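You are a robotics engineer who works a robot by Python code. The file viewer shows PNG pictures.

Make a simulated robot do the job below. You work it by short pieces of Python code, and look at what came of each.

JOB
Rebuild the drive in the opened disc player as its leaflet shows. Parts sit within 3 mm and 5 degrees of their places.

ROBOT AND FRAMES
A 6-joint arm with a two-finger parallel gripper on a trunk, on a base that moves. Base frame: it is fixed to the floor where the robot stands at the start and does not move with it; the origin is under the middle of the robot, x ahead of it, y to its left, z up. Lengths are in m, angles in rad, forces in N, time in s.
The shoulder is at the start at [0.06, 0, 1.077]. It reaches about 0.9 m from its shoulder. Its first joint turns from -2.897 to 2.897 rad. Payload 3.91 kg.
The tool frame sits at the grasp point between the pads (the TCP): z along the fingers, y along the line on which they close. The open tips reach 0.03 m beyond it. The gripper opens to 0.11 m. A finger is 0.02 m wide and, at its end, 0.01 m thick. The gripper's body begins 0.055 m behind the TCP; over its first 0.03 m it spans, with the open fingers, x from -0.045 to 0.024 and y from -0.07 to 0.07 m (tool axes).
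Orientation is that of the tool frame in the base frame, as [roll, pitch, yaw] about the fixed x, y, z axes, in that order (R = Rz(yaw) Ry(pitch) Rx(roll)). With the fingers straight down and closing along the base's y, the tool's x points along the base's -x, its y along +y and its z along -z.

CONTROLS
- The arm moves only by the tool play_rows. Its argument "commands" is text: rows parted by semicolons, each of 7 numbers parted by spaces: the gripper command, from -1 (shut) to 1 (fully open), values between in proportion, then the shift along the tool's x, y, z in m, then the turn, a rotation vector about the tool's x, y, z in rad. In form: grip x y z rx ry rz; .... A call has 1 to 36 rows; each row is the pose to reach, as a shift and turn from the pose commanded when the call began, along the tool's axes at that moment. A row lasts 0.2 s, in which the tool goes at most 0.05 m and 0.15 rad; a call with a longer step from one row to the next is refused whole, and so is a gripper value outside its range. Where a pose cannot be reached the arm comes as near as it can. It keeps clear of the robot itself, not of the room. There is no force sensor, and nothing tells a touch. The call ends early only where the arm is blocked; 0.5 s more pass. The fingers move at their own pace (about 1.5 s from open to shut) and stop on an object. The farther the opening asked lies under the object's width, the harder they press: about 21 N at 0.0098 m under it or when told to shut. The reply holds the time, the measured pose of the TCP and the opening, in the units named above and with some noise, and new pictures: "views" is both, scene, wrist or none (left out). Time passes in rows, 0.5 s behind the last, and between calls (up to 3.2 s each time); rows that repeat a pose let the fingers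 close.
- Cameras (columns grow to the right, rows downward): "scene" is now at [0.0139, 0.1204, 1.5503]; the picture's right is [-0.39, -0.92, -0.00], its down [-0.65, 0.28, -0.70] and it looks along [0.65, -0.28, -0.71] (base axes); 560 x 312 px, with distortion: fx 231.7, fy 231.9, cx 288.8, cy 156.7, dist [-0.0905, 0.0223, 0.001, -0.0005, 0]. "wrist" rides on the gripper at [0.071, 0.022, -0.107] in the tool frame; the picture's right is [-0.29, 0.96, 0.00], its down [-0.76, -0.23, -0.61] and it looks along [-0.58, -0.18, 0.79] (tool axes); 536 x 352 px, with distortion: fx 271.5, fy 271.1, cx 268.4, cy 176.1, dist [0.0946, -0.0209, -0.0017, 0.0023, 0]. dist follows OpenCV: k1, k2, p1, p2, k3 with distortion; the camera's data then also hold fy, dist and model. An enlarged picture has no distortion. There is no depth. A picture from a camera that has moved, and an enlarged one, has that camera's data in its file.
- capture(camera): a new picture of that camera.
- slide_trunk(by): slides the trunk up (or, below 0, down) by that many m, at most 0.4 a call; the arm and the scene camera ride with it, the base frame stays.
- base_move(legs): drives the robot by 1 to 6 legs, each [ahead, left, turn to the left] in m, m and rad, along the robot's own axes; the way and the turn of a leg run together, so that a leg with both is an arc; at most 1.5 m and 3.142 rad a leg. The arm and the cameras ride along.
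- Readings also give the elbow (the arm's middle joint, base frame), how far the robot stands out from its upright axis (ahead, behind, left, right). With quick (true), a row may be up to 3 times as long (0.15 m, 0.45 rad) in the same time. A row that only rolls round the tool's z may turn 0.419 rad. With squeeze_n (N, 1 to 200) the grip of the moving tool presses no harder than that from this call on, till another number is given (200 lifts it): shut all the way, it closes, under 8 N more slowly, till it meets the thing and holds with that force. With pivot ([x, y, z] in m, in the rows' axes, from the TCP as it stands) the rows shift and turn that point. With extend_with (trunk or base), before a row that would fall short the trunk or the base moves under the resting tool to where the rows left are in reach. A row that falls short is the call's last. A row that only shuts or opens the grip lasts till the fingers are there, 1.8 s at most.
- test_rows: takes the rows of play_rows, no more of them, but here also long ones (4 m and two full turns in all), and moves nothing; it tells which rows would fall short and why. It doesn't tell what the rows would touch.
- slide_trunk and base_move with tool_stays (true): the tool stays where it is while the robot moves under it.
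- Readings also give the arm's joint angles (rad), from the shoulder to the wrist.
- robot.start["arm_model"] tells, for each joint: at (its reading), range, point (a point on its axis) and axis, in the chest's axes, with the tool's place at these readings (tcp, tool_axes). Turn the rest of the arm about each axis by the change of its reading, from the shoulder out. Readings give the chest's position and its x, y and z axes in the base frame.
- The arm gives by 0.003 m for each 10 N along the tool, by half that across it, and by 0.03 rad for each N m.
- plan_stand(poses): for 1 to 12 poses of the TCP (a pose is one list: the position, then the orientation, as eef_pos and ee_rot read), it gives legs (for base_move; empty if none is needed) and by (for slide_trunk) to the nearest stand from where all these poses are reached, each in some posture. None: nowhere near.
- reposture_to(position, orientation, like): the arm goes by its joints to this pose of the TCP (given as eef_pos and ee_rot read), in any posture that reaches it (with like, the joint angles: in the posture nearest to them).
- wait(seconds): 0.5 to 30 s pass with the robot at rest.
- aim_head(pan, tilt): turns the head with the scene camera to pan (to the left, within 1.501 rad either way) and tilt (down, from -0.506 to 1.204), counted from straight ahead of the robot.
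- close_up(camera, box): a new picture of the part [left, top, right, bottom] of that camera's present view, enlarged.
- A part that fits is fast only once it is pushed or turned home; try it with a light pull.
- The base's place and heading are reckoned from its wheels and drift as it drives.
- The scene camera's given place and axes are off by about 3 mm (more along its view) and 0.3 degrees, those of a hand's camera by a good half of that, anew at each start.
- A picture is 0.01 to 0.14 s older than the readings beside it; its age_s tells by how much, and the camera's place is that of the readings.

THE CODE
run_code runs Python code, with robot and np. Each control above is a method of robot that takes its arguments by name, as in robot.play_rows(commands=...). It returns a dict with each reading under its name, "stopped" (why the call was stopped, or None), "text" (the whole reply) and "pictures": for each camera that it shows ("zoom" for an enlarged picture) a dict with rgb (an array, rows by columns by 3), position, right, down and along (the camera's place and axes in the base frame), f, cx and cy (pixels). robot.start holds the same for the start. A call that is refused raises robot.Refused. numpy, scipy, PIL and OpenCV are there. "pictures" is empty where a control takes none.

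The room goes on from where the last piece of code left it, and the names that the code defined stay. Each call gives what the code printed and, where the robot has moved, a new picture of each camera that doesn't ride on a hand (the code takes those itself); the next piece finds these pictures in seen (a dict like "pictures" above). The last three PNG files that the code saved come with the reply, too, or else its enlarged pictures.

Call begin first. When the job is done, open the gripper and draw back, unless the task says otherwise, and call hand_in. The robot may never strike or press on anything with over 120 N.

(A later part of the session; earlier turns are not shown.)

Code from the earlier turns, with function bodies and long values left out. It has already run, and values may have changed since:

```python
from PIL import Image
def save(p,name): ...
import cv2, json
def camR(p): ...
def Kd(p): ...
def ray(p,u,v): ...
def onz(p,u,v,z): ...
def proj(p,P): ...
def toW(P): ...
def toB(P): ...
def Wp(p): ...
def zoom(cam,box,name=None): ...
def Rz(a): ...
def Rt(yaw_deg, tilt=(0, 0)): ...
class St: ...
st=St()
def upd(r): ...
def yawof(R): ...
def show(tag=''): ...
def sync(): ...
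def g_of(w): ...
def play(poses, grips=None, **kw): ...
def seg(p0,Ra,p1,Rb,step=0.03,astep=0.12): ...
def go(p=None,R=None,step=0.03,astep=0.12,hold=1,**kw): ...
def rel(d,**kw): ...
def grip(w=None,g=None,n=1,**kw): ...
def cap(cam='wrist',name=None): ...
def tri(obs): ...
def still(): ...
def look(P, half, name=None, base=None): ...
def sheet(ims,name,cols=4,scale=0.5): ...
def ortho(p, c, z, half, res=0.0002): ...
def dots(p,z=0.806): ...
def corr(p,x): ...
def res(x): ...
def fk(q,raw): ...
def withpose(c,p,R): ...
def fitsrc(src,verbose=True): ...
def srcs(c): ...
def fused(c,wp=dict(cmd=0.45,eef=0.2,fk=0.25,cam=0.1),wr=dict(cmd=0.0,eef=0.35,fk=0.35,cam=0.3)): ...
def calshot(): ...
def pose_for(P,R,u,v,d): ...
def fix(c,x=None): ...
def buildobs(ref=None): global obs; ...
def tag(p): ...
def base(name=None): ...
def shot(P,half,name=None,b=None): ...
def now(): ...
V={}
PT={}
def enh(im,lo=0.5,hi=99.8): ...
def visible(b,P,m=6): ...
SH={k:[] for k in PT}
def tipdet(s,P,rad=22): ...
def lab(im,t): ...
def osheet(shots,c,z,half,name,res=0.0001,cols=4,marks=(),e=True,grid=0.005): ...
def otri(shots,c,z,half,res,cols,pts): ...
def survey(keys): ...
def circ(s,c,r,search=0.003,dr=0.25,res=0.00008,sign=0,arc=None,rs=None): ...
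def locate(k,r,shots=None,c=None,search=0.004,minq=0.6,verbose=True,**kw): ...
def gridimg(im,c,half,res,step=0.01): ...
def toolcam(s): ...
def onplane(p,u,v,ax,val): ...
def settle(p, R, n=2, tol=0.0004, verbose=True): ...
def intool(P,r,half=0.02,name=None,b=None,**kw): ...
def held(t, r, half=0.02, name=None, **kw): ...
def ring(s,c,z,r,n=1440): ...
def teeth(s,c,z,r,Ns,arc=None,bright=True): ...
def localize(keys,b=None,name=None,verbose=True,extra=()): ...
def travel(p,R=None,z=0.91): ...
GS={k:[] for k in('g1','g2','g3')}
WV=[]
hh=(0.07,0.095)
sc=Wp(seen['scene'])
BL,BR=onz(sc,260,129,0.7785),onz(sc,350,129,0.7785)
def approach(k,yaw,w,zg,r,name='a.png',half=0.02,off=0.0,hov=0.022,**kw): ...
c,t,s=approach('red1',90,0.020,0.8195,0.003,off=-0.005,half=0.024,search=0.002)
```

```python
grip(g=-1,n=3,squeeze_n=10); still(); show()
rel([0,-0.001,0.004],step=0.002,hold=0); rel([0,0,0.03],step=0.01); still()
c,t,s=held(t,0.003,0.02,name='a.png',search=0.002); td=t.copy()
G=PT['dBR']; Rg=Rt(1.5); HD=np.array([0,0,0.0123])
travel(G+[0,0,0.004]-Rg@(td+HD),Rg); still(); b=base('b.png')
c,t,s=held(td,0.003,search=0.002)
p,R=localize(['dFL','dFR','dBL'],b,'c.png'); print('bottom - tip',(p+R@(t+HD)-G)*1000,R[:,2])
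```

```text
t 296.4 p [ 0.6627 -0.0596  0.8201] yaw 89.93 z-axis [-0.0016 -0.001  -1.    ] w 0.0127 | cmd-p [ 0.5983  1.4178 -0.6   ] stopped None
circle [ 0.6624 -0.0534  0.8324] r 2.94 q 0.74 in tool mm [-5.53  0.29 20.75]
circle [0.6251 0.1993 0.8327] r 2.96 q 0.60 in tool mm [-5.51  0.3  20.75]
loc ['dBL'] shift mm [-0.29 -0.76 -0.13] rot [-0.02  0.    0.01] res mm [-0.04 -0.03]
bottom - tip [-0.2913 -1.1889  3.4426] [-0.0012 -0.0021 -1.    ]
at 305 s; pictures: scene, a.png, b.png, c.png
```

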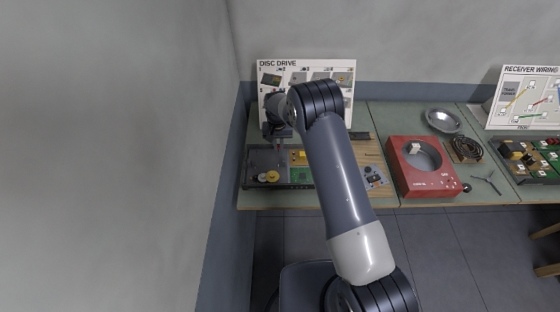

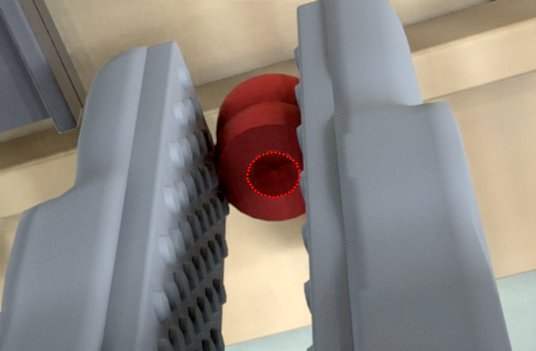

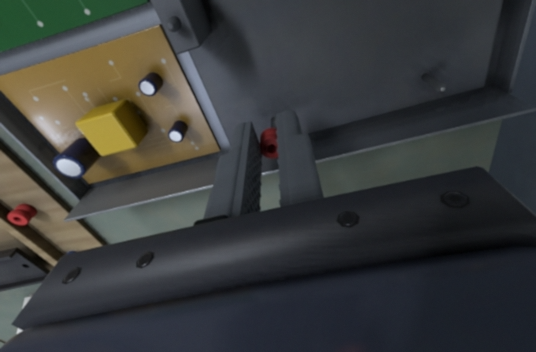

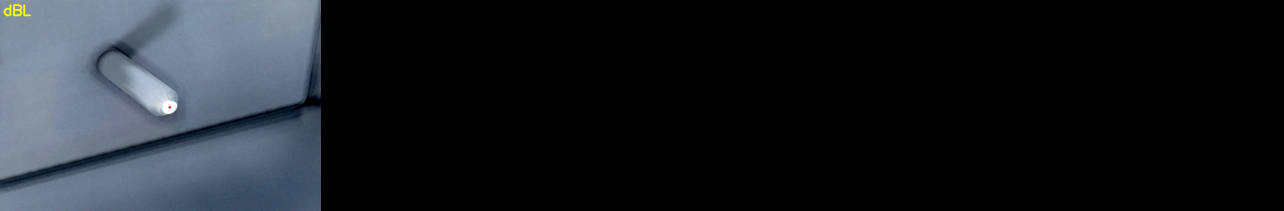

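```python
def lower_damper(G,td,LK,extra=()):
    p,R=localize(LK,extra=extra); e=(p+R@(td+HD)-G); print('bottom - tip',e*1000)
    assert np.linalg.norm(e[:2])<0.001
    rel([-e[0]/2,-e[1]/2,-e[2]-0.009],step=0.002,hold=2); still(); show()
    c,t,s=held(td,0.003,name='a.png',search=0.0012)
    p,R=localize(LK,extra=extra); e=(p+R@(td+HD)-G); print('bottom - tip',e*1000)
    if np.linalg.norm(t-td)<0.0007:
        rel([0,0,0.7958-(G[2]+e[2])],step=0.002,hold=2); still(); show()
        c,t,s=held(td,0.003,name='b.png',search=0.0012)
        p,R=localize(LK,extra=extra); print('bottom',p+R@(td+HD))
rel([0.0002,0.0009,0],hold=2); still()
lower_damper(G,td,['dBL'])
```

```text
loc ['dBL'] shift mm [ 0.02 -0.65 -0.07] rot [-0.01 -0.   -0.  ] res mm [-0.03 -0.  ]
bottom - tip [-0.3927 -0.4035  3.2906]
 t 308.7 p [0.6197 0.1993 0.8418] yaw 1.80 z-axis [-0.0029 -0.0027 -1.    ] w 0.0126 | cmd-p [ 0.2505  1.0974 -0.1737] stopped None
circle [0.6254 0.2007 0.8207] r 2.64 q 0.46 in tool mm [-5.9   0.35 20.75]
loc ['dBL'] shift mm [-0.36 -0.8  -0.16] rot [-0.02  0.    0.01] res mm [-0.05 -0.03]
bottom - tip [-0.4828  0.0605 -8.6038]
 t 311.1 p [0.6191 0.1985 0.8294] yaw 1.80 z-axis [-0.002  -0.0007 -1.    ] w 0.0126 | cmd-p [ 0.8921  1.8901 -0.2408] stopped None
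circle [0.6246 0.2    0.8086] r 2.84 q 0.71 in tool mm [-5.29  0.15 20.75]
loc ['dBL'] shift mm [ 0.01 -0.46 -0.07] rot [-0.01  0.   -0.  ] res mm [-0.03 -0.  ]
bottom [0.6248 0.1996 0.7962]
at 311 s; pictures: scene, a.png, b.png
```

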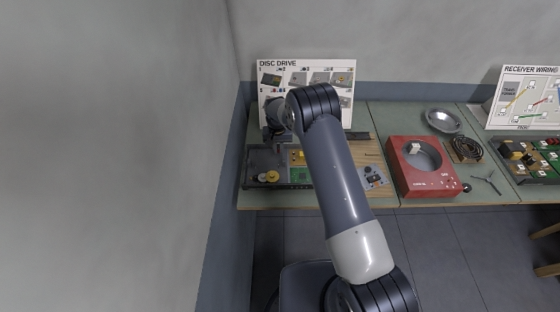

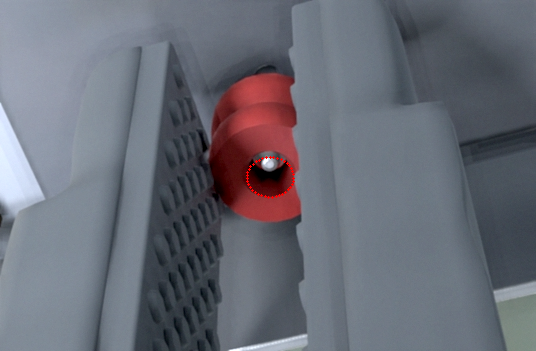

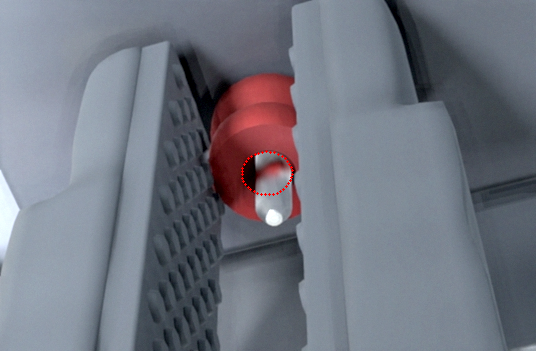

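```python
grip(0.020,n=2); rel([0,0,0.028],step=0.005); still()
s=shot(G-[0,0,0.008],0.02); Image.fromarray(enh(s['rgb'])).save('r.png')
c,t,s=approach('red2',90,0.021,0.8195,0.003,off=0.0,half=0.024,search=0.002)
```

```text
circle [ 0.6586 -0.0226  0.7988] r 2.84 q 0.50 in tool mm [-0.6  -1.1  43.08]
 t 322.6 p [ 0.658  -0.0244  0.8195] yaw 89.99 z-axis [ 0.0016  0.003  -1.    ] w 0.0205 | cmd-p [0.9908 2.116  0.    ] stopped None
circle [ 0.659  -0.0223  0.7988] r 3.03 q 0.76 in tool mm [-0.44 -0.53 20.9 ]
at 323 s; pictures: scene, r.png, h_a.png, a.png
```

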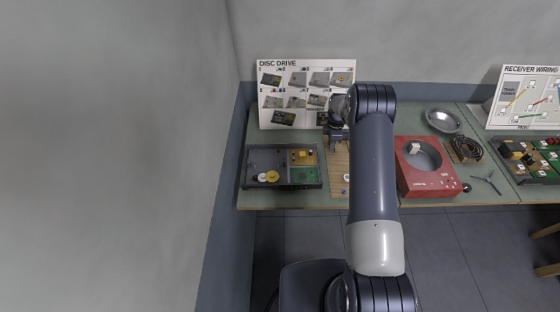

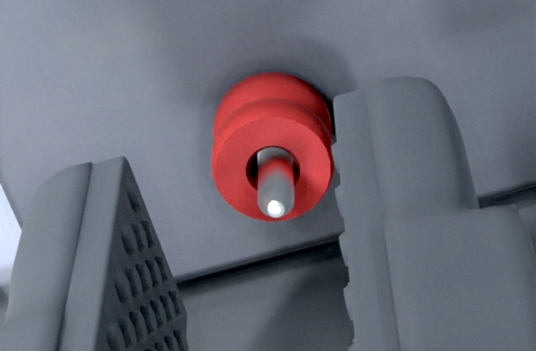

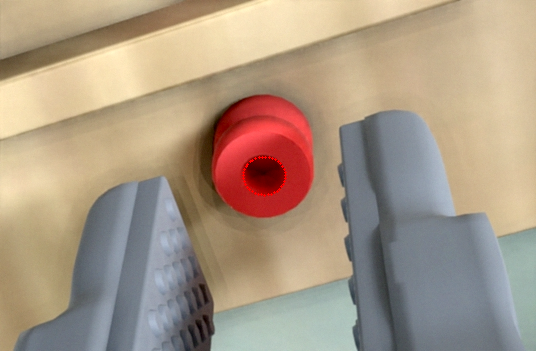

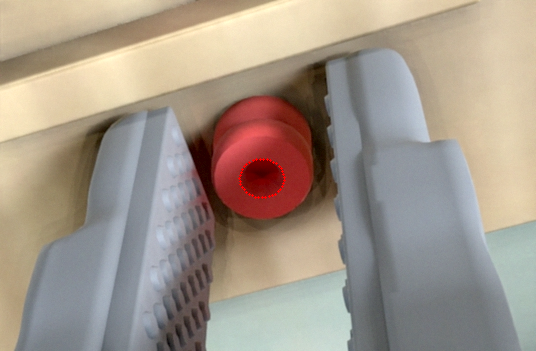

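```python
grip(g=-1,n=3,squeeze_n=10); still(); show()
rel([0,0,0.034],step=0.008); still()
c,t,s=held(t,0.003,0.02,name='a.png',search=0.002); td=t.copy()
G=PT['dBL']; Rg=Rt(1.5)
travel(np.array([G[0],0.25,0.91]),Rg); so=st.r['stands out'][2]-st.p[1]; print(st.r['stands out'],so)
assert G[1]+so<0.372
travel(G+[0,0.0006,0.004]-Rg@(td+HD),Rg); still(); b=base('b.png'); print(st.r['stands out'])
c,t,s=held(td,0.003,search=0.002)
p,R=localize(['dFL','dFR','dBR'],b,'c.png'); print('bottom - tip',(p+R@(t+HD)-G)*1000,R[:,2])
```

```text
t 324.5 p [ 0.6583 -0.0232  0.8199] yaw 89.99 z-axis [ 0.0004  0.003  -1.    ] w 0.0132 | cmd-p [ 0.6687  0.9386 -0.4   ] stopped None
circle [ 0.6607 -0.0199  0.8326] r 3.49 q 0.33 in tool mm [-2.25 -1.81 20.9 ]
[0.676, 0.296, 0.306, 0.296] 0.05746215736880966
[0.675, 0.296, 0.348, 0.296]
circle [0.6203 0.2922 0.8331] r 3.01 q 0.81 in tool mm [-0.31  0.28 20.9 ]
loc ['dFR', 'dBR'] shift mm [-0.26 -0.38 -0.2 ] rot [ 0.01  0.01 -0.  ] res mm [ 0.01  0.1  -0.04 -0.19]
bottom - tip [-2.5821  1.8654  3.6738] [-0.003  -0.0016 -1.    ]
at 334 s; pictures: scene, a.png, b.png, c.png
```

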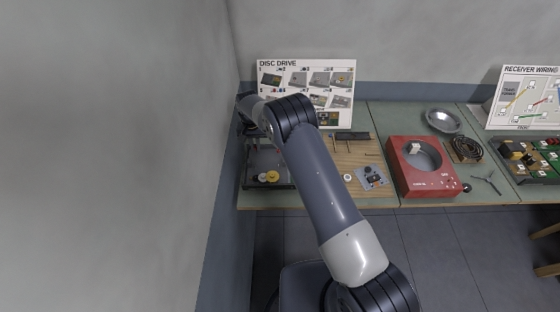

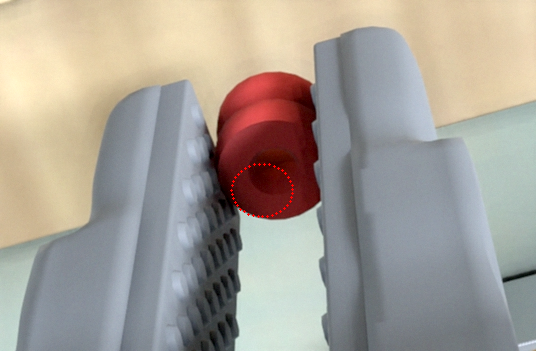

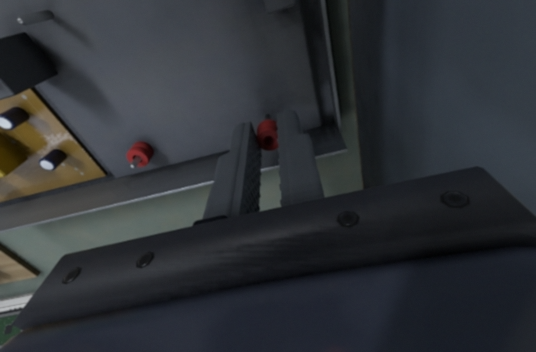

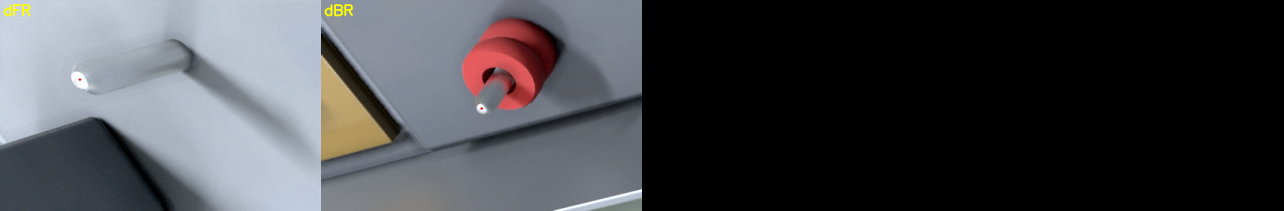

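```python
td=t.copy(); rel([0.0026,-0.0019,0],hold=2); still()
lower_damper(G,td,['dFR','dBR'])
```

```text
loc ['dFR', 'dBR'] shift mm [-0.72 -0.3  -0.27] rot [ 0.02  0.01 -0.01] res mm [-0.    0.09 -0.03 -0.3 ]
bottom - tip [-0.1391  0.218   3.961 ]
 t 337.5 p [0.6217 0.2892 0.8398] yaw 1.63 z-axis [-0.003  -0.0017 -1.    ] w 0.0132 | cmd-p [1.3125 1.1316 1.3855] stopped None
circle [0.6226 0.2904 0.8199] r 3.01 q 0.67 in tool mm [-0.28  0.31 20.9 ]
loc ['dBR'] shift mm [-0.42 -0.17 -0.02] rot [-0.    0.   -0.01] res mm [-0.02 -0.02]
bottom - tip [-0.4143  0.1953 -9.3529]
 t 339.7 p [0.6239 0.2889 0.8284] yaw 1.63 z-axis [-0.002  -0.0016 -1.    ] w 0.0132 | cmd-p [-0.8637  1.4043  0.9906] stopped None
circle [0.6229 0.2905 0.8084] r 3.04 q 0.60 in tool mm [-0.23  0.35 20.9 ]
loc ['dBR'] shift mm [-0.47 -0.71  0.06] rot [-0.01  0.   -0.01] res mm [-0.05 -0.01]
bottom [0.6225 0.2897 0.7961]
at 340 s; pictures: scene, a.png, b.png
```

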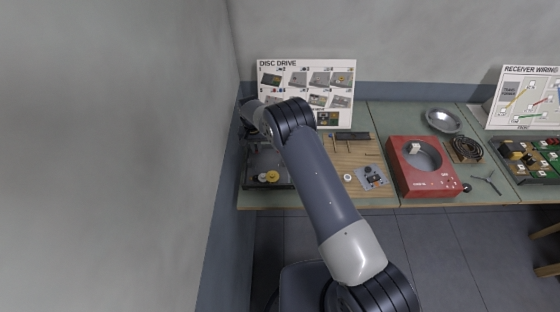

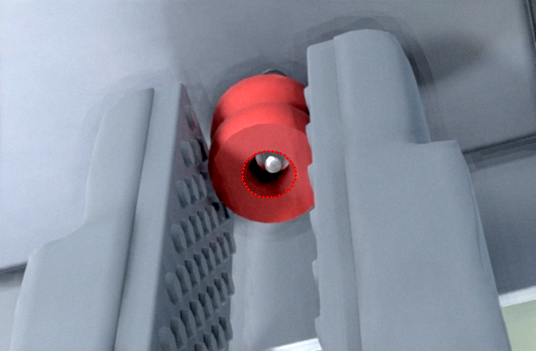

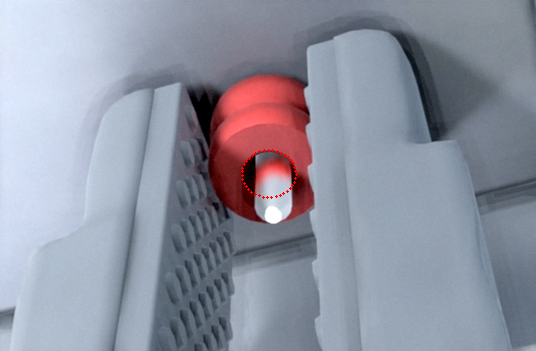

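```python
grip(0.019,n=2); rel([0,0,0.028],step=0.005); still()
s=shot(G-[0,0,0.008],0.02); Image.fromarray(enh(s['rgb'])).save('r.png')
go([0.62,0.28,0.91],step=0.02,hold=0); go([0.62,0.15,0.91],hold=0)
c,t,s=approach('blue2',-90,0.021,0.8195,0.003,off=-0.004,half=0.024,search=0.0015)
```

```text
circle [ 0.7234 -0.0266  0.7993] r 2.90 q 0.62 in tool mm [-2.27  2.34 41.62]
 t 353.0 p [ 0.7222 -0.0238  0.819 ] yaw -89.93 z-axis [-0.0016  0.002  -1.    ] w 0.0209 | cmd-p [0.9302 1.4408 0.5   ] stopped None
circle [ 0.7231 -0.0269  0.7993] r 2.92 q 0.72 in tool mm [-4.54  0.7  19.98]
at 353 s; pictures: scene, r.png, h_a.png, a.png
```

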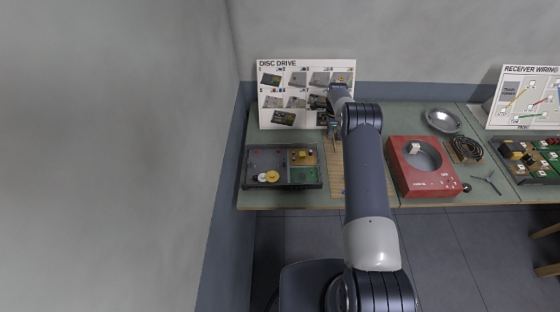

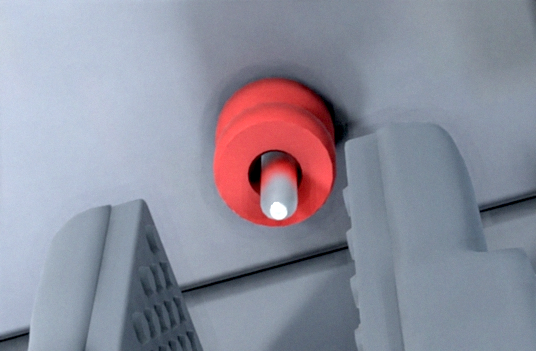

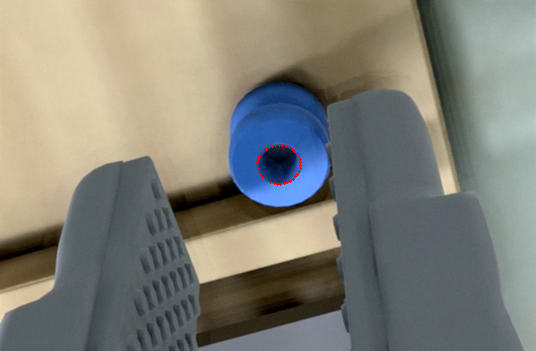

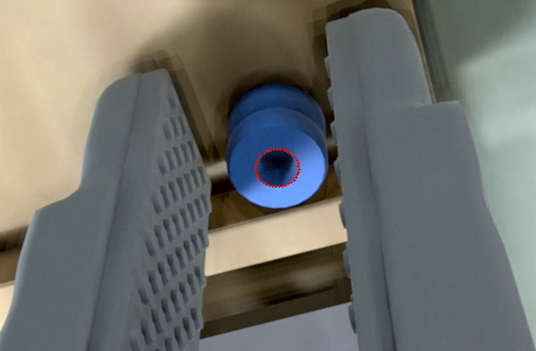

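```python
grip(g=-1,n=3,squeeze_n=10); still(); show()
t[2]+=0.0005; t[1]=0.0003; t[0]-=0.0003
rel([0,0.001,0.004],step=0.002,hold=0); rel([0,0,0.03],step=0.01); still()
c,t,s=held(t,0.003,0.02,name='a.png',search=0.001,dr=0.1); td=t.copy()
G=PT['dFL']; Rg=Rt(91.5)
go([0.68,-0.02,0.91],hold=0)
travel(G+[0.0002,0.0003,0.004]-Rg@(td+HD),Rg); still(); b=base('b.png'); print(st.r['stands out'])
c,t,s=held(td,0.003,search=0.001,dr=0.1)
p,R=localize(['dBL','dFR','dBR'],b,'c.png'); print('bottom - tip',(p+R@(t+HD)-G)*1000,R[:,2])
```

```text
t 354.9 p [ 0.7222 -0.024   0.8191] yaw -89.93 z-axis [-0.0036  0.002  -1.    ] w 0.0132 | cmd-p [0.9432 1.5816 0.4   ] stopped None
circle [ 0.7228 -0.0271  0.8325] r 2.94 q 0.65 in tool mm [-5.2   0.47 20.48]
[0.601, 0.296, 0.339, 0.296]
circle [0.5402 0.2882 0.8335] r 2.97 q 0.58 in tool mm [-5.18  0.47 20.48]
loc ['dBL'] shift mm [0.09 0.46 0.09] rot [ 0.01 -0.01  0.01] res mm [0.   0.04]
bottom - tip [-0.3328  0.8845  4.3105] [-0.0056 -0.004  -1.    ]
at 365 s; pictures: scene, a.png, b.png, c.png
```

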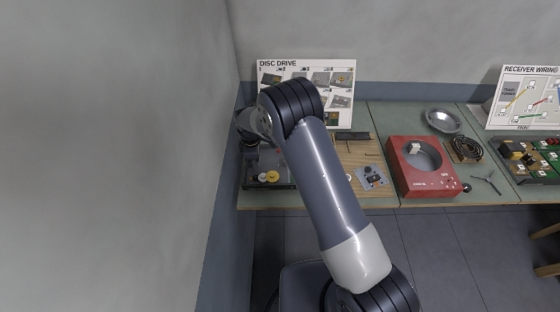

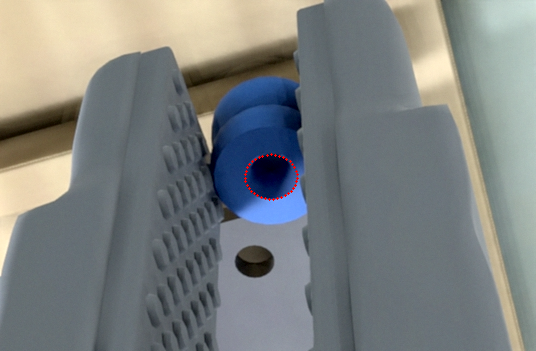

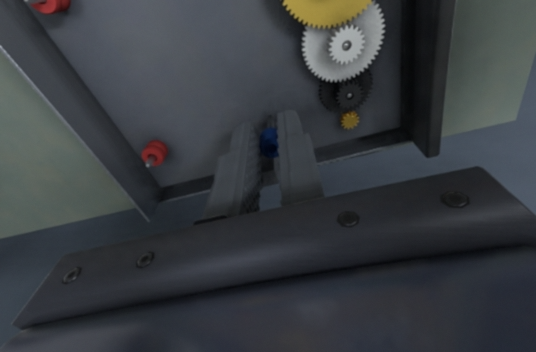

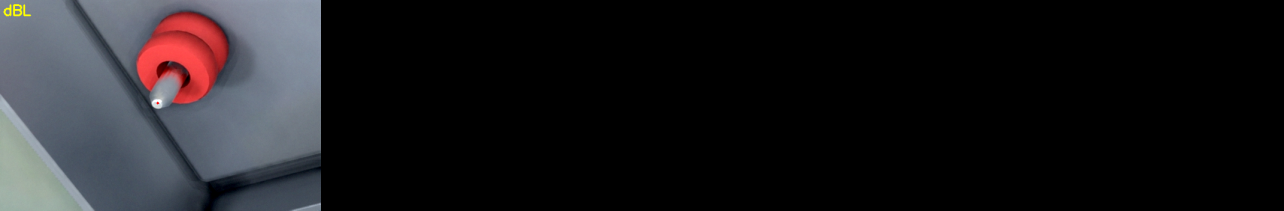

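```python
rel([0.0002,-0.0006,0],hold=2); still()
lower_damper(G,td,['dBL','g1'])
```

```text
loc ['dBL', 'g1'] shift mm [-0.32  0.02 -0.25] rot [-0.   -0.    0.06] res mm [ 0.1   0.03 -0.06 -0.07]
bottom - tip [-0.4451 -0.1633  4.2082]
 t 369.2 p [0.5413 0.2825 0.8387] yaw 91.25 z-axis [-0.0065 -0.0041 -1.    ] w 0.0132 | cmd-p [ 0.4404 -0.1548  1.8307] stopped None
circle [0.5406 0.2876 0.8197] r 2.98 q 0.60 in tool mm [-5.16  0.47 20.48]
loc ['dBL', 'g1'] shift mm [ 0.03 -0.18 -0.16] rot [-0.   -0.02  0.05] res mm [ 0.05  0.05 -0.06 -0.09]
bottom - tip [ 0.0828 -0.3319 -9.7202]
 t 371.3 p [0.5411 0.2821 0.8277] yaw 91.25 z-axis [-0.0045 -0.0041 -1.    ] w 0.0132 | cmd-p [0.6842 0.1777 1.3936] stopped None
circle [0.5405 0.2876 0.8088] r 3.07 q 0.44 in tool mm [-5.26  0.47 20.48]
loc ['dBL', 'g1'] shift mm [ 0.12 -0.38  0.  ] rot [-0.   -0.03  0.04] res mm [-0.    0.06 -0.02 -0.09]
bottom [0.5406 0.2871 0.7965]
at 371 s; pictures: scene, a.png, b.png
```

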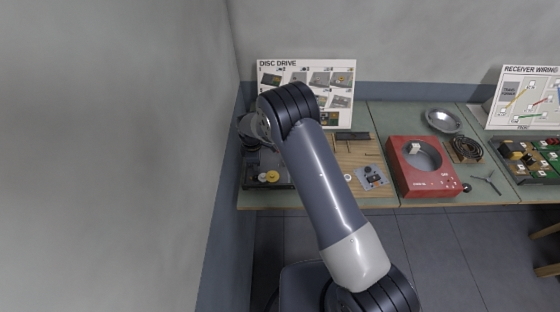

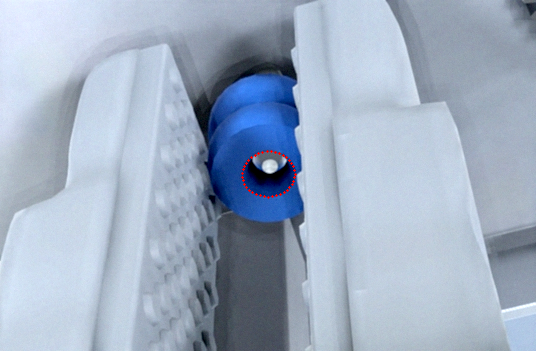

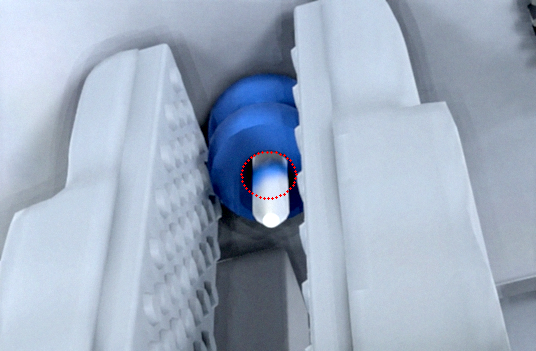

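```python
grip(0.019,n=2); rel([0,0,0.028],step=0.005); still()
s=shot(G-[0,0,0.008],0.02); Image.fromarray(enh(s['rgb'])).save('r.png')
PT['blue1'][2]=0.7988
c,t,s=approach('blue1',90,0.022,0.8195,0.003,off=-0.002,half=0.024,search=0.0015,dr=0.1)
```

```text
circle [ 0.4358 -0.0486  0.7988] r 2.52 q 0.43 in tool mm [-1.64 -0.18 42.39]
 t 383.4 p [ 0.4375 -0.0519  0.8197] yaw 89.87 z-axis [-0.0006  0.001  -1.    ] w 0.0226 | cmd-p [-0.341   1.7232 -0.2   ] stopped None
circle [ 0.4365 -0.0483  0.7988] r 3.01 q 0.79 in tool mm [-2.1   0.28 20.81]
at 383 s; pictures: scene, r.png, h_a.png, a.png
```

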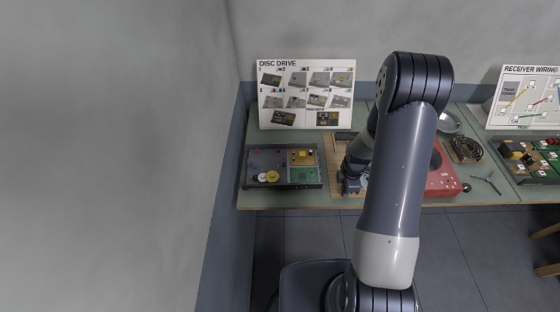

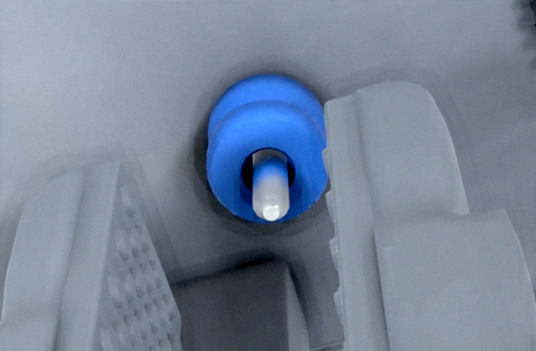

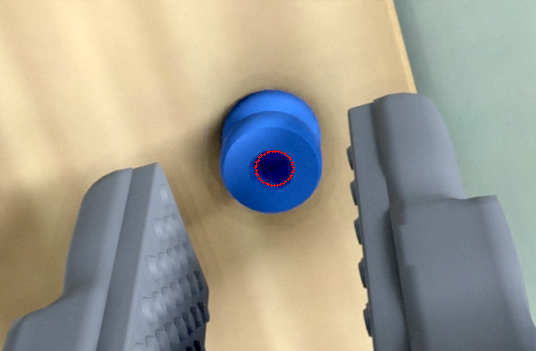

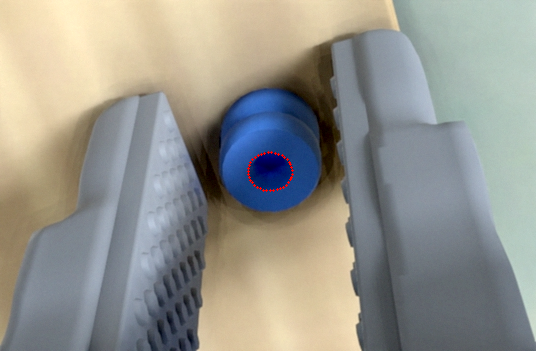

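```python
grip(g=-1,n=3,squeeze_n=10); still(); show()
rel([0,0,0.034],step=0.008); still()
c,t,s=held(t,0.003,0.02,name='a.png',search=0.001,dr=0.1); td=t.copy()
G=PT['dFR']; Rg=Rt(91.5)
travel(G+[0.0002,0.0003,0.004]-Rg@(td+HD),Rg); still(); b=base('b.png')
c,t,s=held(td,0.003,search=0.001,dr=0.1)
p,R=localize(['dBL','dBR','g3','g2'],b,'c.png'); print('bottom - tip',(p+R@(t+HD)-G)*1000,R[:,2])
```

```text
t 385.3 p [ 0.4376 -0.0522  0.8197] yaw 89.99 z-axis [-0.0016 -0.002  -1.    ] w 0.0133 | cmd-p [-0.4557  2.0178 -0.2   ] stopped None
circle [ 0.4363 -0.0479  0.8323] r 2.95 q 0.58 in tool mm [-2.71  0.41 20.81]
circle [0.5426 0.1968 0.8328] r 2.96 q 0.65 in tool mm [-2.68  0.36 20.81]
loc ['dBR', 'g3'] shift mm [ 0.34 -0.29 -0.1 ] rot [-0.    0.04 -0.11] res mm [-0.01 -0.21 -0.02  0.12]
bottom - tip [-0.0959 -0.9869  3.6011] [-0.0063 -0.0002 -1.    ]
at 393 s; pictures: scene, a.png, b.png, c.png
```

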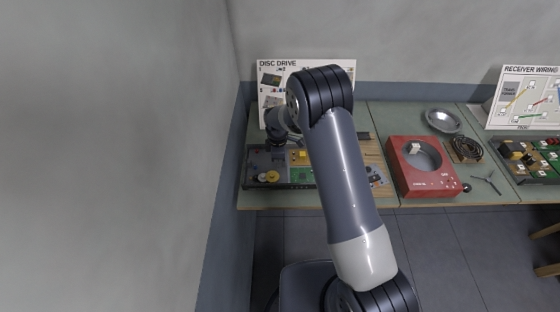

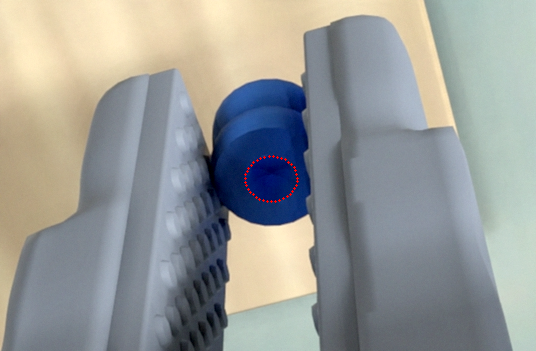

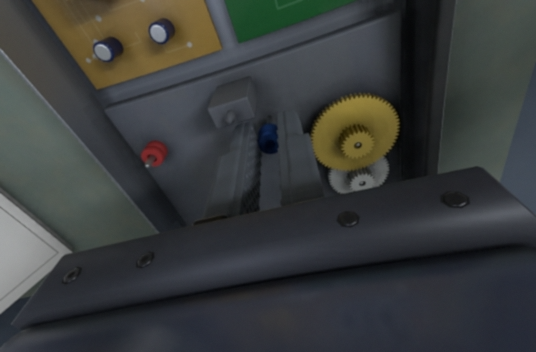

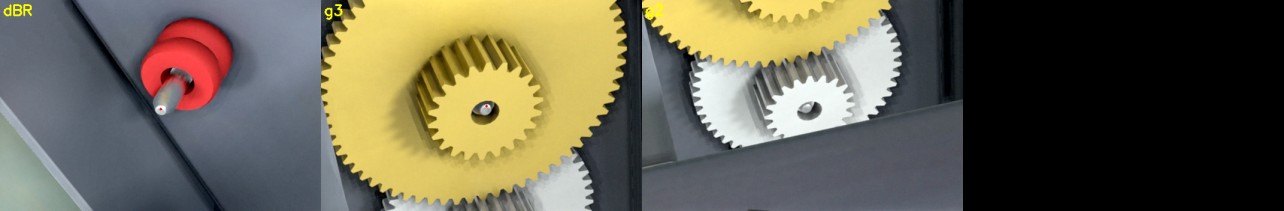

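```python
rel([0.0001,0.0008,0],hold=2); still()
lower_damper(G,td,['dBR'])
```

```text
loc ['dBR'] shift mm [ 0.03 -0.29 -0.04] rot [-0.    0.   -0.01] res mm [-0.01 -0.02]
bottom - tip [-0.3014 -0.4635  3.488 ]
 t 396.4 p [0.5444 0.1936 0.84  ] yaw 91.25 z-axis [-0.0056 -0.0001 -1.    ] w 0.0133 | cmd-p [-0.4925  2.5108  1.4142] stopped None
circle [0.5433 0.1977 0.82  ] r 2.98 q 0.67 in tool mm [-2.68  0.4  20.81]
loc ['dBR'] shift mm [-0.23 -0.18 -0.1 ] rot [-0.    0.01 -0.01] res mm [ 0.01 -0.03]
bottom - tip [ 0.0685  0.0367 -9.2011]
 t 398.6 p [0.5435 0.1946 0.8278] yaw 91.25 z-axis [-0.0056 -0.0001 -1.    ] w 0.0133 | cmd-p [0.338  1.5107 1.8184] stopped None
circle [0.5424 0.1999 0.8085] r 3.25 q 0.35 in tool mm [-4.51  1.13 20.81]
loc ['dBR'] shift mm [ 0.21 -0.55 -0.03] rot [-0.    0.   -0.01] res mm [-0.03 -0.03]
bottom [0.5433 0.1975 0.7961]
at 399 s; pictures: scene, a.png, b.png
```

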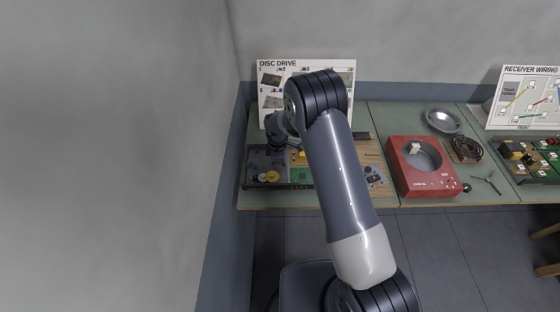

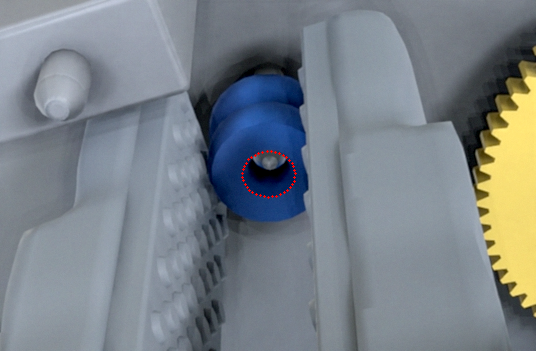

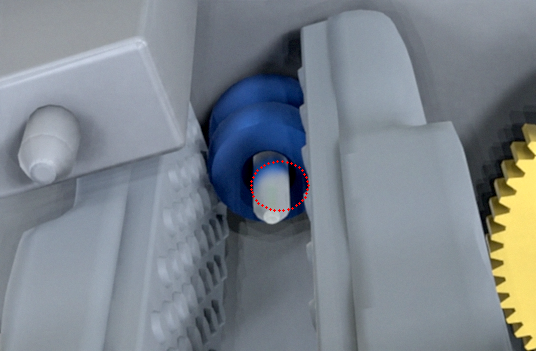

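```python
grip(0.018,n=2); rel([0,0,0.028],step=0.005); go([0.55,0.21,0.92],step=0.02); go([0.56,0.235,0.93],Rt(0),astep=0.14); grip(0.11); still()
b=base(); s=shot([0.575,0.245,0.80],0.07,None,b); Image.fromarray(enh(s['rgb'])).save('a.png')
localize(['dFL','dFR','dBL','dBR'],b)
KC=np.mean([PT[k] for k in('k1','k2','k3','k4')],0); print(KC)
ux=(PT['k1']+PT['k4']-PT['k2']-PT['k3']); uy=(PT['k3']+PT['k4']-PT['k1']-PT['k2']); print(np.linalg.norm(ux)/2,np.linalg.norm(uy)/2,np.degrees(np.arctan2(ux[1],ux[0])),np.degrees(np.arctan2(uy[1],uy[0]))-90)
osheet(SH['lens'],PT['lens'],0.80,0.04,'b.png',res=0.0002,cols=4)
sheet([enh(s['rgb']) for s in SH['spin']],'c.png',3,0.8)
```

```text
loc ['dFL', 'dFR', 'dBL', 'dBR'] shift mm [-0.58 -0.26 -0.01] rot [-0.    0.02 -0.03] res mm [ 0.02  0.01 -0.01 -0.01  0.03  0.02 -0.07 -0.04]
[ 0.5092 -0.1664  0.7884]
0.08205233957430008 0.08994587263370032 -160.30582242448364 -160.2688595662626
at 407 s; pictures: scene, a.png, b.png, c.png
```

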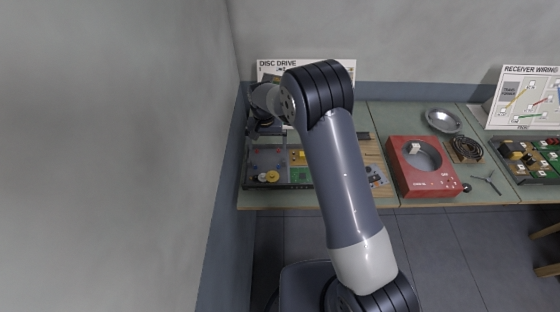

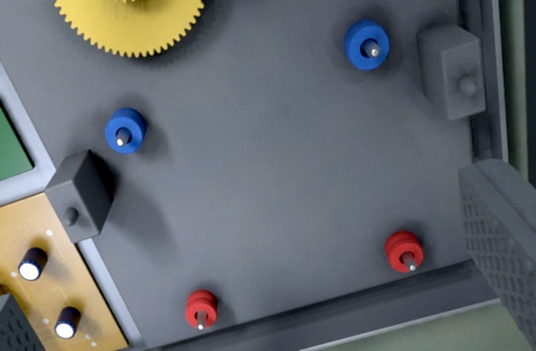

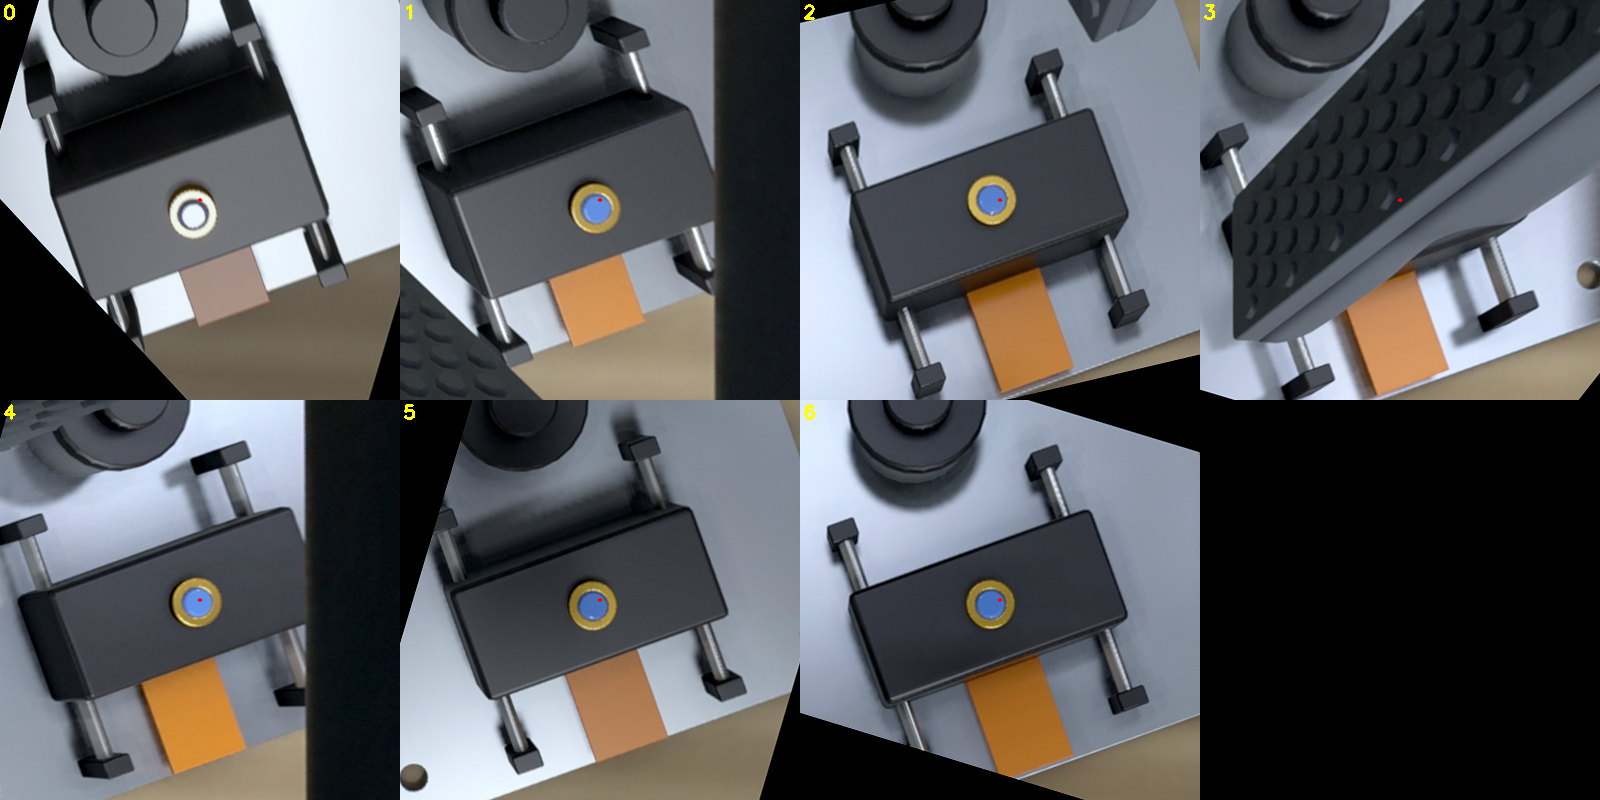

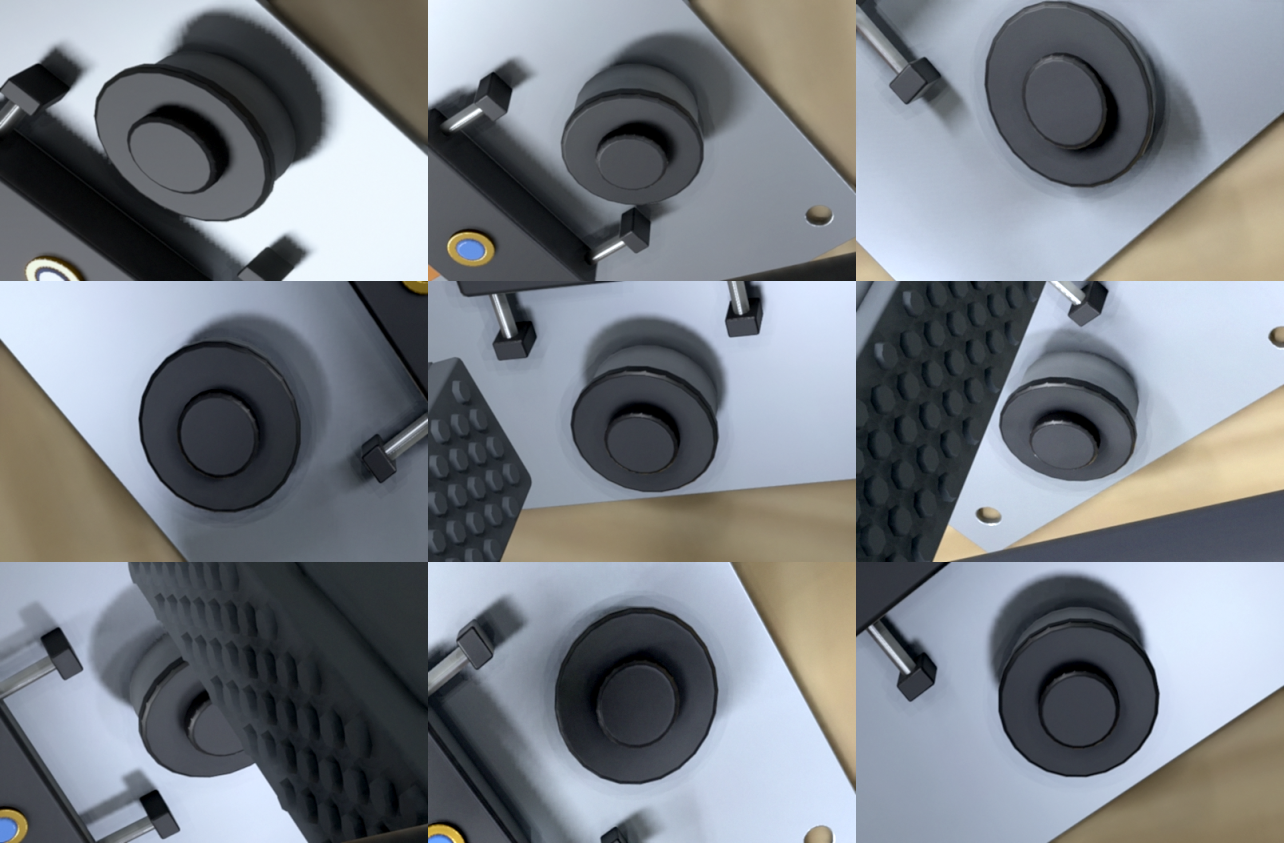

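```python
PT['lens']=np.array([0.4928,-0.1697,0.802]); PT['lens'],_=locate('lens',0.0048,search=0.002,dr=0.1)
DY=-160.29; Rd=Rz(np.radians(DY))
DK={k:Rd.T@(PT[k]-KC) for k in('k1','k2','k3','k4','lens','spin')}
for k in DK: print(k,DK[k]*1000)
a=(SH['lens'],np.array([0.4933,-0.1712,0.0])*0+[*onz(V['t0z'],155,167,0.798)[:2],0],0.80,0.04,0.0002,4)
for pts in ([(1094,109),(690,507),(1089,511),(290,508),(291,112)],[(889,302),(492,698),(887,700),(91,697),(491,299),(92,301)]):
    X,e=otri(*a,pts); print(Rd.T@(X-KC)*1000,X,e)
```

```text
lens [ 0.4942 -0.1718  0.8016] r 4.78 views [0, 1, 2, 4, 5, 6] err [0.19 0.17 0.12 0.22 0.07 0.32]
k1 [ 41.0271 -44.9215   0.0547]
k2 [-40.9939 -45.0244  -0.0826]
k3 [-41.0582  45.0471  -0.0897]
k4 [41.025  44.8988  0.1176]
lens [16.0054 -0.0366 13.2057]
spin [-27.0031  -0.1867  15.9499]
[ 4.9653 25.3874 11.716 ] [ 0.5131 -0.192   0.8001] [0.6339 0.4668 0.4871 0.2857 0.3433]
[ 27.2155 -25.1648  11.6646] [ 0.4751 -0.1519  0.8   ] [0.5829 0.4295 0.6617 0.446  0.139  0.3858]
at 407 s; pictures: none, as the robot has not moved
```

```python
DK.update(k1=np.array([0.041,-0.045,0]),k2=np.array([-0.041,-0.045,0]),k3=np.array([-0.041,0.045,0]),k4=np.array([0.041,0.045,0]),lens=np.array([0.016,0,0.0132]),spin=np.array([-0.027,0,0.016]))
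grip(0.064)
Pg=KC+Rd@np.array([0.013,0,0]); Rg=Rt(DY+180)
travel(np.array([Pg[0],Pg[1]+0.0003,0.845]),Rg); still(); b=base()
c,t,s=intool(PT['lens'],0.0048,0.02,None,b,search=0.002,dr=0.1)
d=Rg@np.array([t[0]-0.003,t[1]-0.00025,0])*0.7; print(d)
go(st.cp+d+[0,0,0.821-0.845],step=0.006,hold=2); still(); show(); b=base('a.png')
def deck_meas(TD,b=None,name=None,keys=('k1','k4','lens'),search=0.002):
    # TD: dict of features in tool frame (guess)
    b=b or base(); p,R=fused(b); out={}; ims=[]
    for k in keys:
        r_={'lens':0.0048,'spin':0.0066}.get(k,0.0029)
        P=p+R@TD[k]; s=shot(P,0.014,None,b); c,rr,q=circ(s,P,r_,search,dr=0.1); out[k]=R.T@(c-p)
        print(k,'in tool',(out[k]*1000).round(2),'r %.2f q %.2f'%(rr*1000,q),'world',c)
        im=enh(s['rgb']).copy(); A=np.linspace(0,6.283,30)
        for u,v in proj(s,c+rr*np.c_[np.cos(A),np.sin(A),0*A]): cv2.circle(im,(int(round(u)),int(round(v))),1,(255,0,0),-1)
        ims.append(lab(im,k))
    if name: sheet(ims,name,len(ims),0.8)
    return out
p,R=fused(b); TD={k:R.T@(PT[k]-p) for k in DK}
o=deck_meas(TD,b,'b.png')
```

```text
circle [ 0.4944 -0.1711  0.8016] r 4.71 q 0.90 in tool mm [ 1.42  0.77 43.16]
[0.0009 0.0007 0.    ]
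 t 417.7 p [ 0.4974 -0.1702  0.8199] yaw 19.27 z-axis [-0.0049 -0.0011 -1.    ] w 0.0643 | cmd-p [0.4749 0.3537 1.1   ] stopped None
k1 in tool [28.59 44.39 32.59] r 2.84 q 0.86 world [ 0.4557 -0.1374  0.7884]
k4 in tool [ 28.09 -45.5   32.5 ] r 2.88 q 0.81 world [ 0.486  -0.222   0.7885]
lens in tool [ 3.35 -0.46 19.28] r 4.82 q 0.99 world [ 0.4945 -0.1713  0.8016]
at 418 s; pictures: scene, a.png, b.png
```

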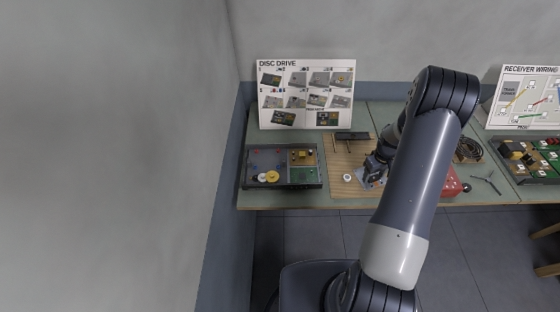

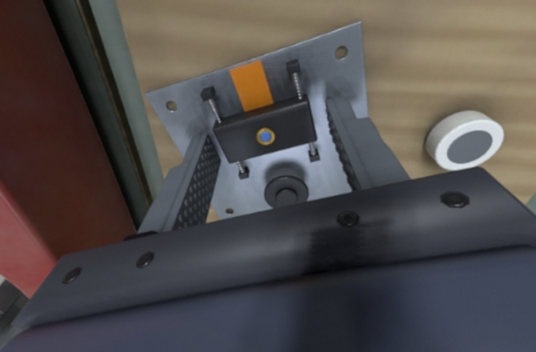

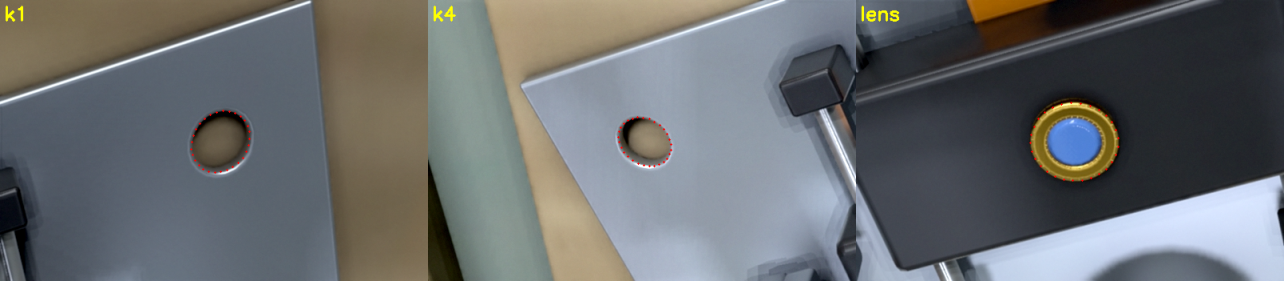

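```python
grip(0.054,n=2); grip(g=-1,n=3,squeeze_n=21); still(); show()
b=base(); p,R=fused(b); TD={k:R.T@(PT[k]-p) for k in DK}
o0=deck_meas(TD,b,None,('k1','k4','lens','spin','k3'))
rel([0,0,0.025],step=0.004); still(); show(); b=base('a.png')
o1=deck_meas({**TD,**o0},b,'b.png',('k1','k4','lens','spin','k3'))
```

```text
t 420.7 p [ 0.497  -0.1704  0.8214] yaw 19.68 z-axis [-0.0052 -0.0002 -1.    ] w 0.0513 | cmd-p [ 0.9234  0.5962 -0.4   ] stopped None
k1 in tool [28.09 45.38 33.06] r 2.85 q 0.88 world [ 0.4557 -0.1368  0.7884]
k4 in tool [ 28.17 -44.6   33.02] r 2.88 q 0.82 world [ 0.486  -0.2215  0.7885]
lens in tool [ 3.08  0.31 19.81] r 4.83 q 1.00 world [ 0.4945 -0.1707  0.8016]
spin in tool [-39.83   0.28  16.86] r 6.78 q 0.33 world [ 0.5349 -0.1563  0.8043]
k3 in tool [-54.12 -44.91  32.84] r 2.89 q 0.92 world [ 0.5635 -0.194   0.7883]
 t 422.9 p [ 0.4969 -0.1697  0.8463] yaw 19.68 z-axis [-0.0052 -0.0002 -1.    ] w 0.0513 | cmd-p [ 0.999  -0.1209 -0.3   ] stopped None
k1 in tool [28.42 45.21 33.07] r 2.64 q 0.92 world [ 0.4553 -0.1369  0.8133]
k4 in tool [ 28.27 -44.68  33.02] r 2.98 q 0.94 world [ 0.4858 -0.2214  0.8133]
lens in tool [ 3.08  0.32 19.81] r 4.82 q 1.00 world [ 0.4944 -0.1705  0.8264]
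spin in tool [-39.92   0.27  16.86] r 6.85 q 0.50 world [ 0.5349 -0.1561  0.8291]
k3 in tool [-54.1  -44.93  32.84] r 2.96 q 0.90 world [ 0.5635 -0.1938  0.8131]
at 423 s; pictures: scene, a.png
```

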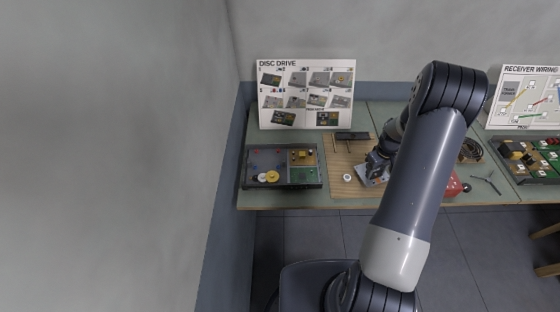

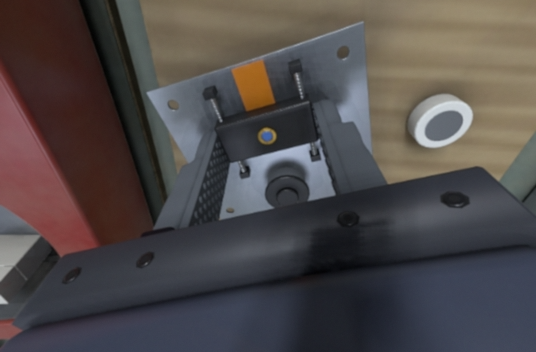

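```python
TD={k:v.copy() for k,v in o0.items()}
TD['k1']=np.array([0.02812,0.04535,0.03305]); TD['k4']=np.array([0.02817,-0.04463,0.03302]); TD['k3']=np.array([-0.0540,-0.0448,0.03285]); TD['k2']=TD['k1']+TD['k3']-TD['k4']
PAIR=[('k1','dBR'),('k4','dBL'),('k3','dFL'),('k2','dFR')]
def fit2d(A,B):
    A=np.array(A)[:,:2]; B=np.array(B)[:,:2]; a=A-A.mean(0); b=B-B.mean(0)
    th=np.arctan2((a[:,0]*b[:,1]-a[:,1]*b[:,0]).sum(),(a*b).sum()); return th,A.mean(0),B.mean(0)
A=[Rt(181.55)@TD[k] for k,_ in PAIR]; th,ma,mb=fit2d(A,[PT[k] for _,k in PAIR]); yawD=181.55+np.degrees(th); Rg=Rt(yawD)
pD=np.mean([PT[q]-Rg@TD[k] for k,q in PAIR],0); print(yawD,pD)   # plate top at tip level
go([st.cp[0],st.cp[1]+0.01,0.915],step=0.015,hold=0)
go([0.54,0.03,0.915],Rt(100),step=0.025,astep=0.1,hold=0)
go([pD[0],pD[1]-0.02,0.915],Rg,step=0.025,astep=0.1,hold=0); print(st.q,st.r['stands out'])
go(pD+[0,0.0002,0.030],step=0.01,hold=2); still(); show(); b=base('a.png')
o1=deck_meas(TD,b,'b.png',('k1','k4','lens','k3'),search=0.001)
```

```text
181.62547774858615 [0.5957 0.2444 0.8498]
[-0.394, 1.011, 0.0, 1.021, 0.002, 1.11, -2.773] [0.697, 0.296, 0.296, 0.296]
 t 433.8 p [0.5949 0.2434 0.8791] yaw -178.62 z-axis [-0.002   0.0005 -1.    ] w 0.0513 | cmd-p [0.8008 1.1482 0.7432] stopped None
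k1 in tool [28.04 45.51 33.05] r 3.00 q 0.96 world [0.6243 0.1999 0.8465]
k4 in tool [ 28.19 -44.68  33.02] r 2.83 q 0.68 world [0.6223 0.29   0.8466]
lens in tool [ 3.07  0.31 19.81] r 4.83 q 1.00 world [0.5983 0.2444 0.8598]
k3 in tool [-54.18 -44.9   32.85] r 2.87 q 0.90 world [0.54   0.2883 0.8469]
at 434 s; pictures: scene, a.png, b.png
```

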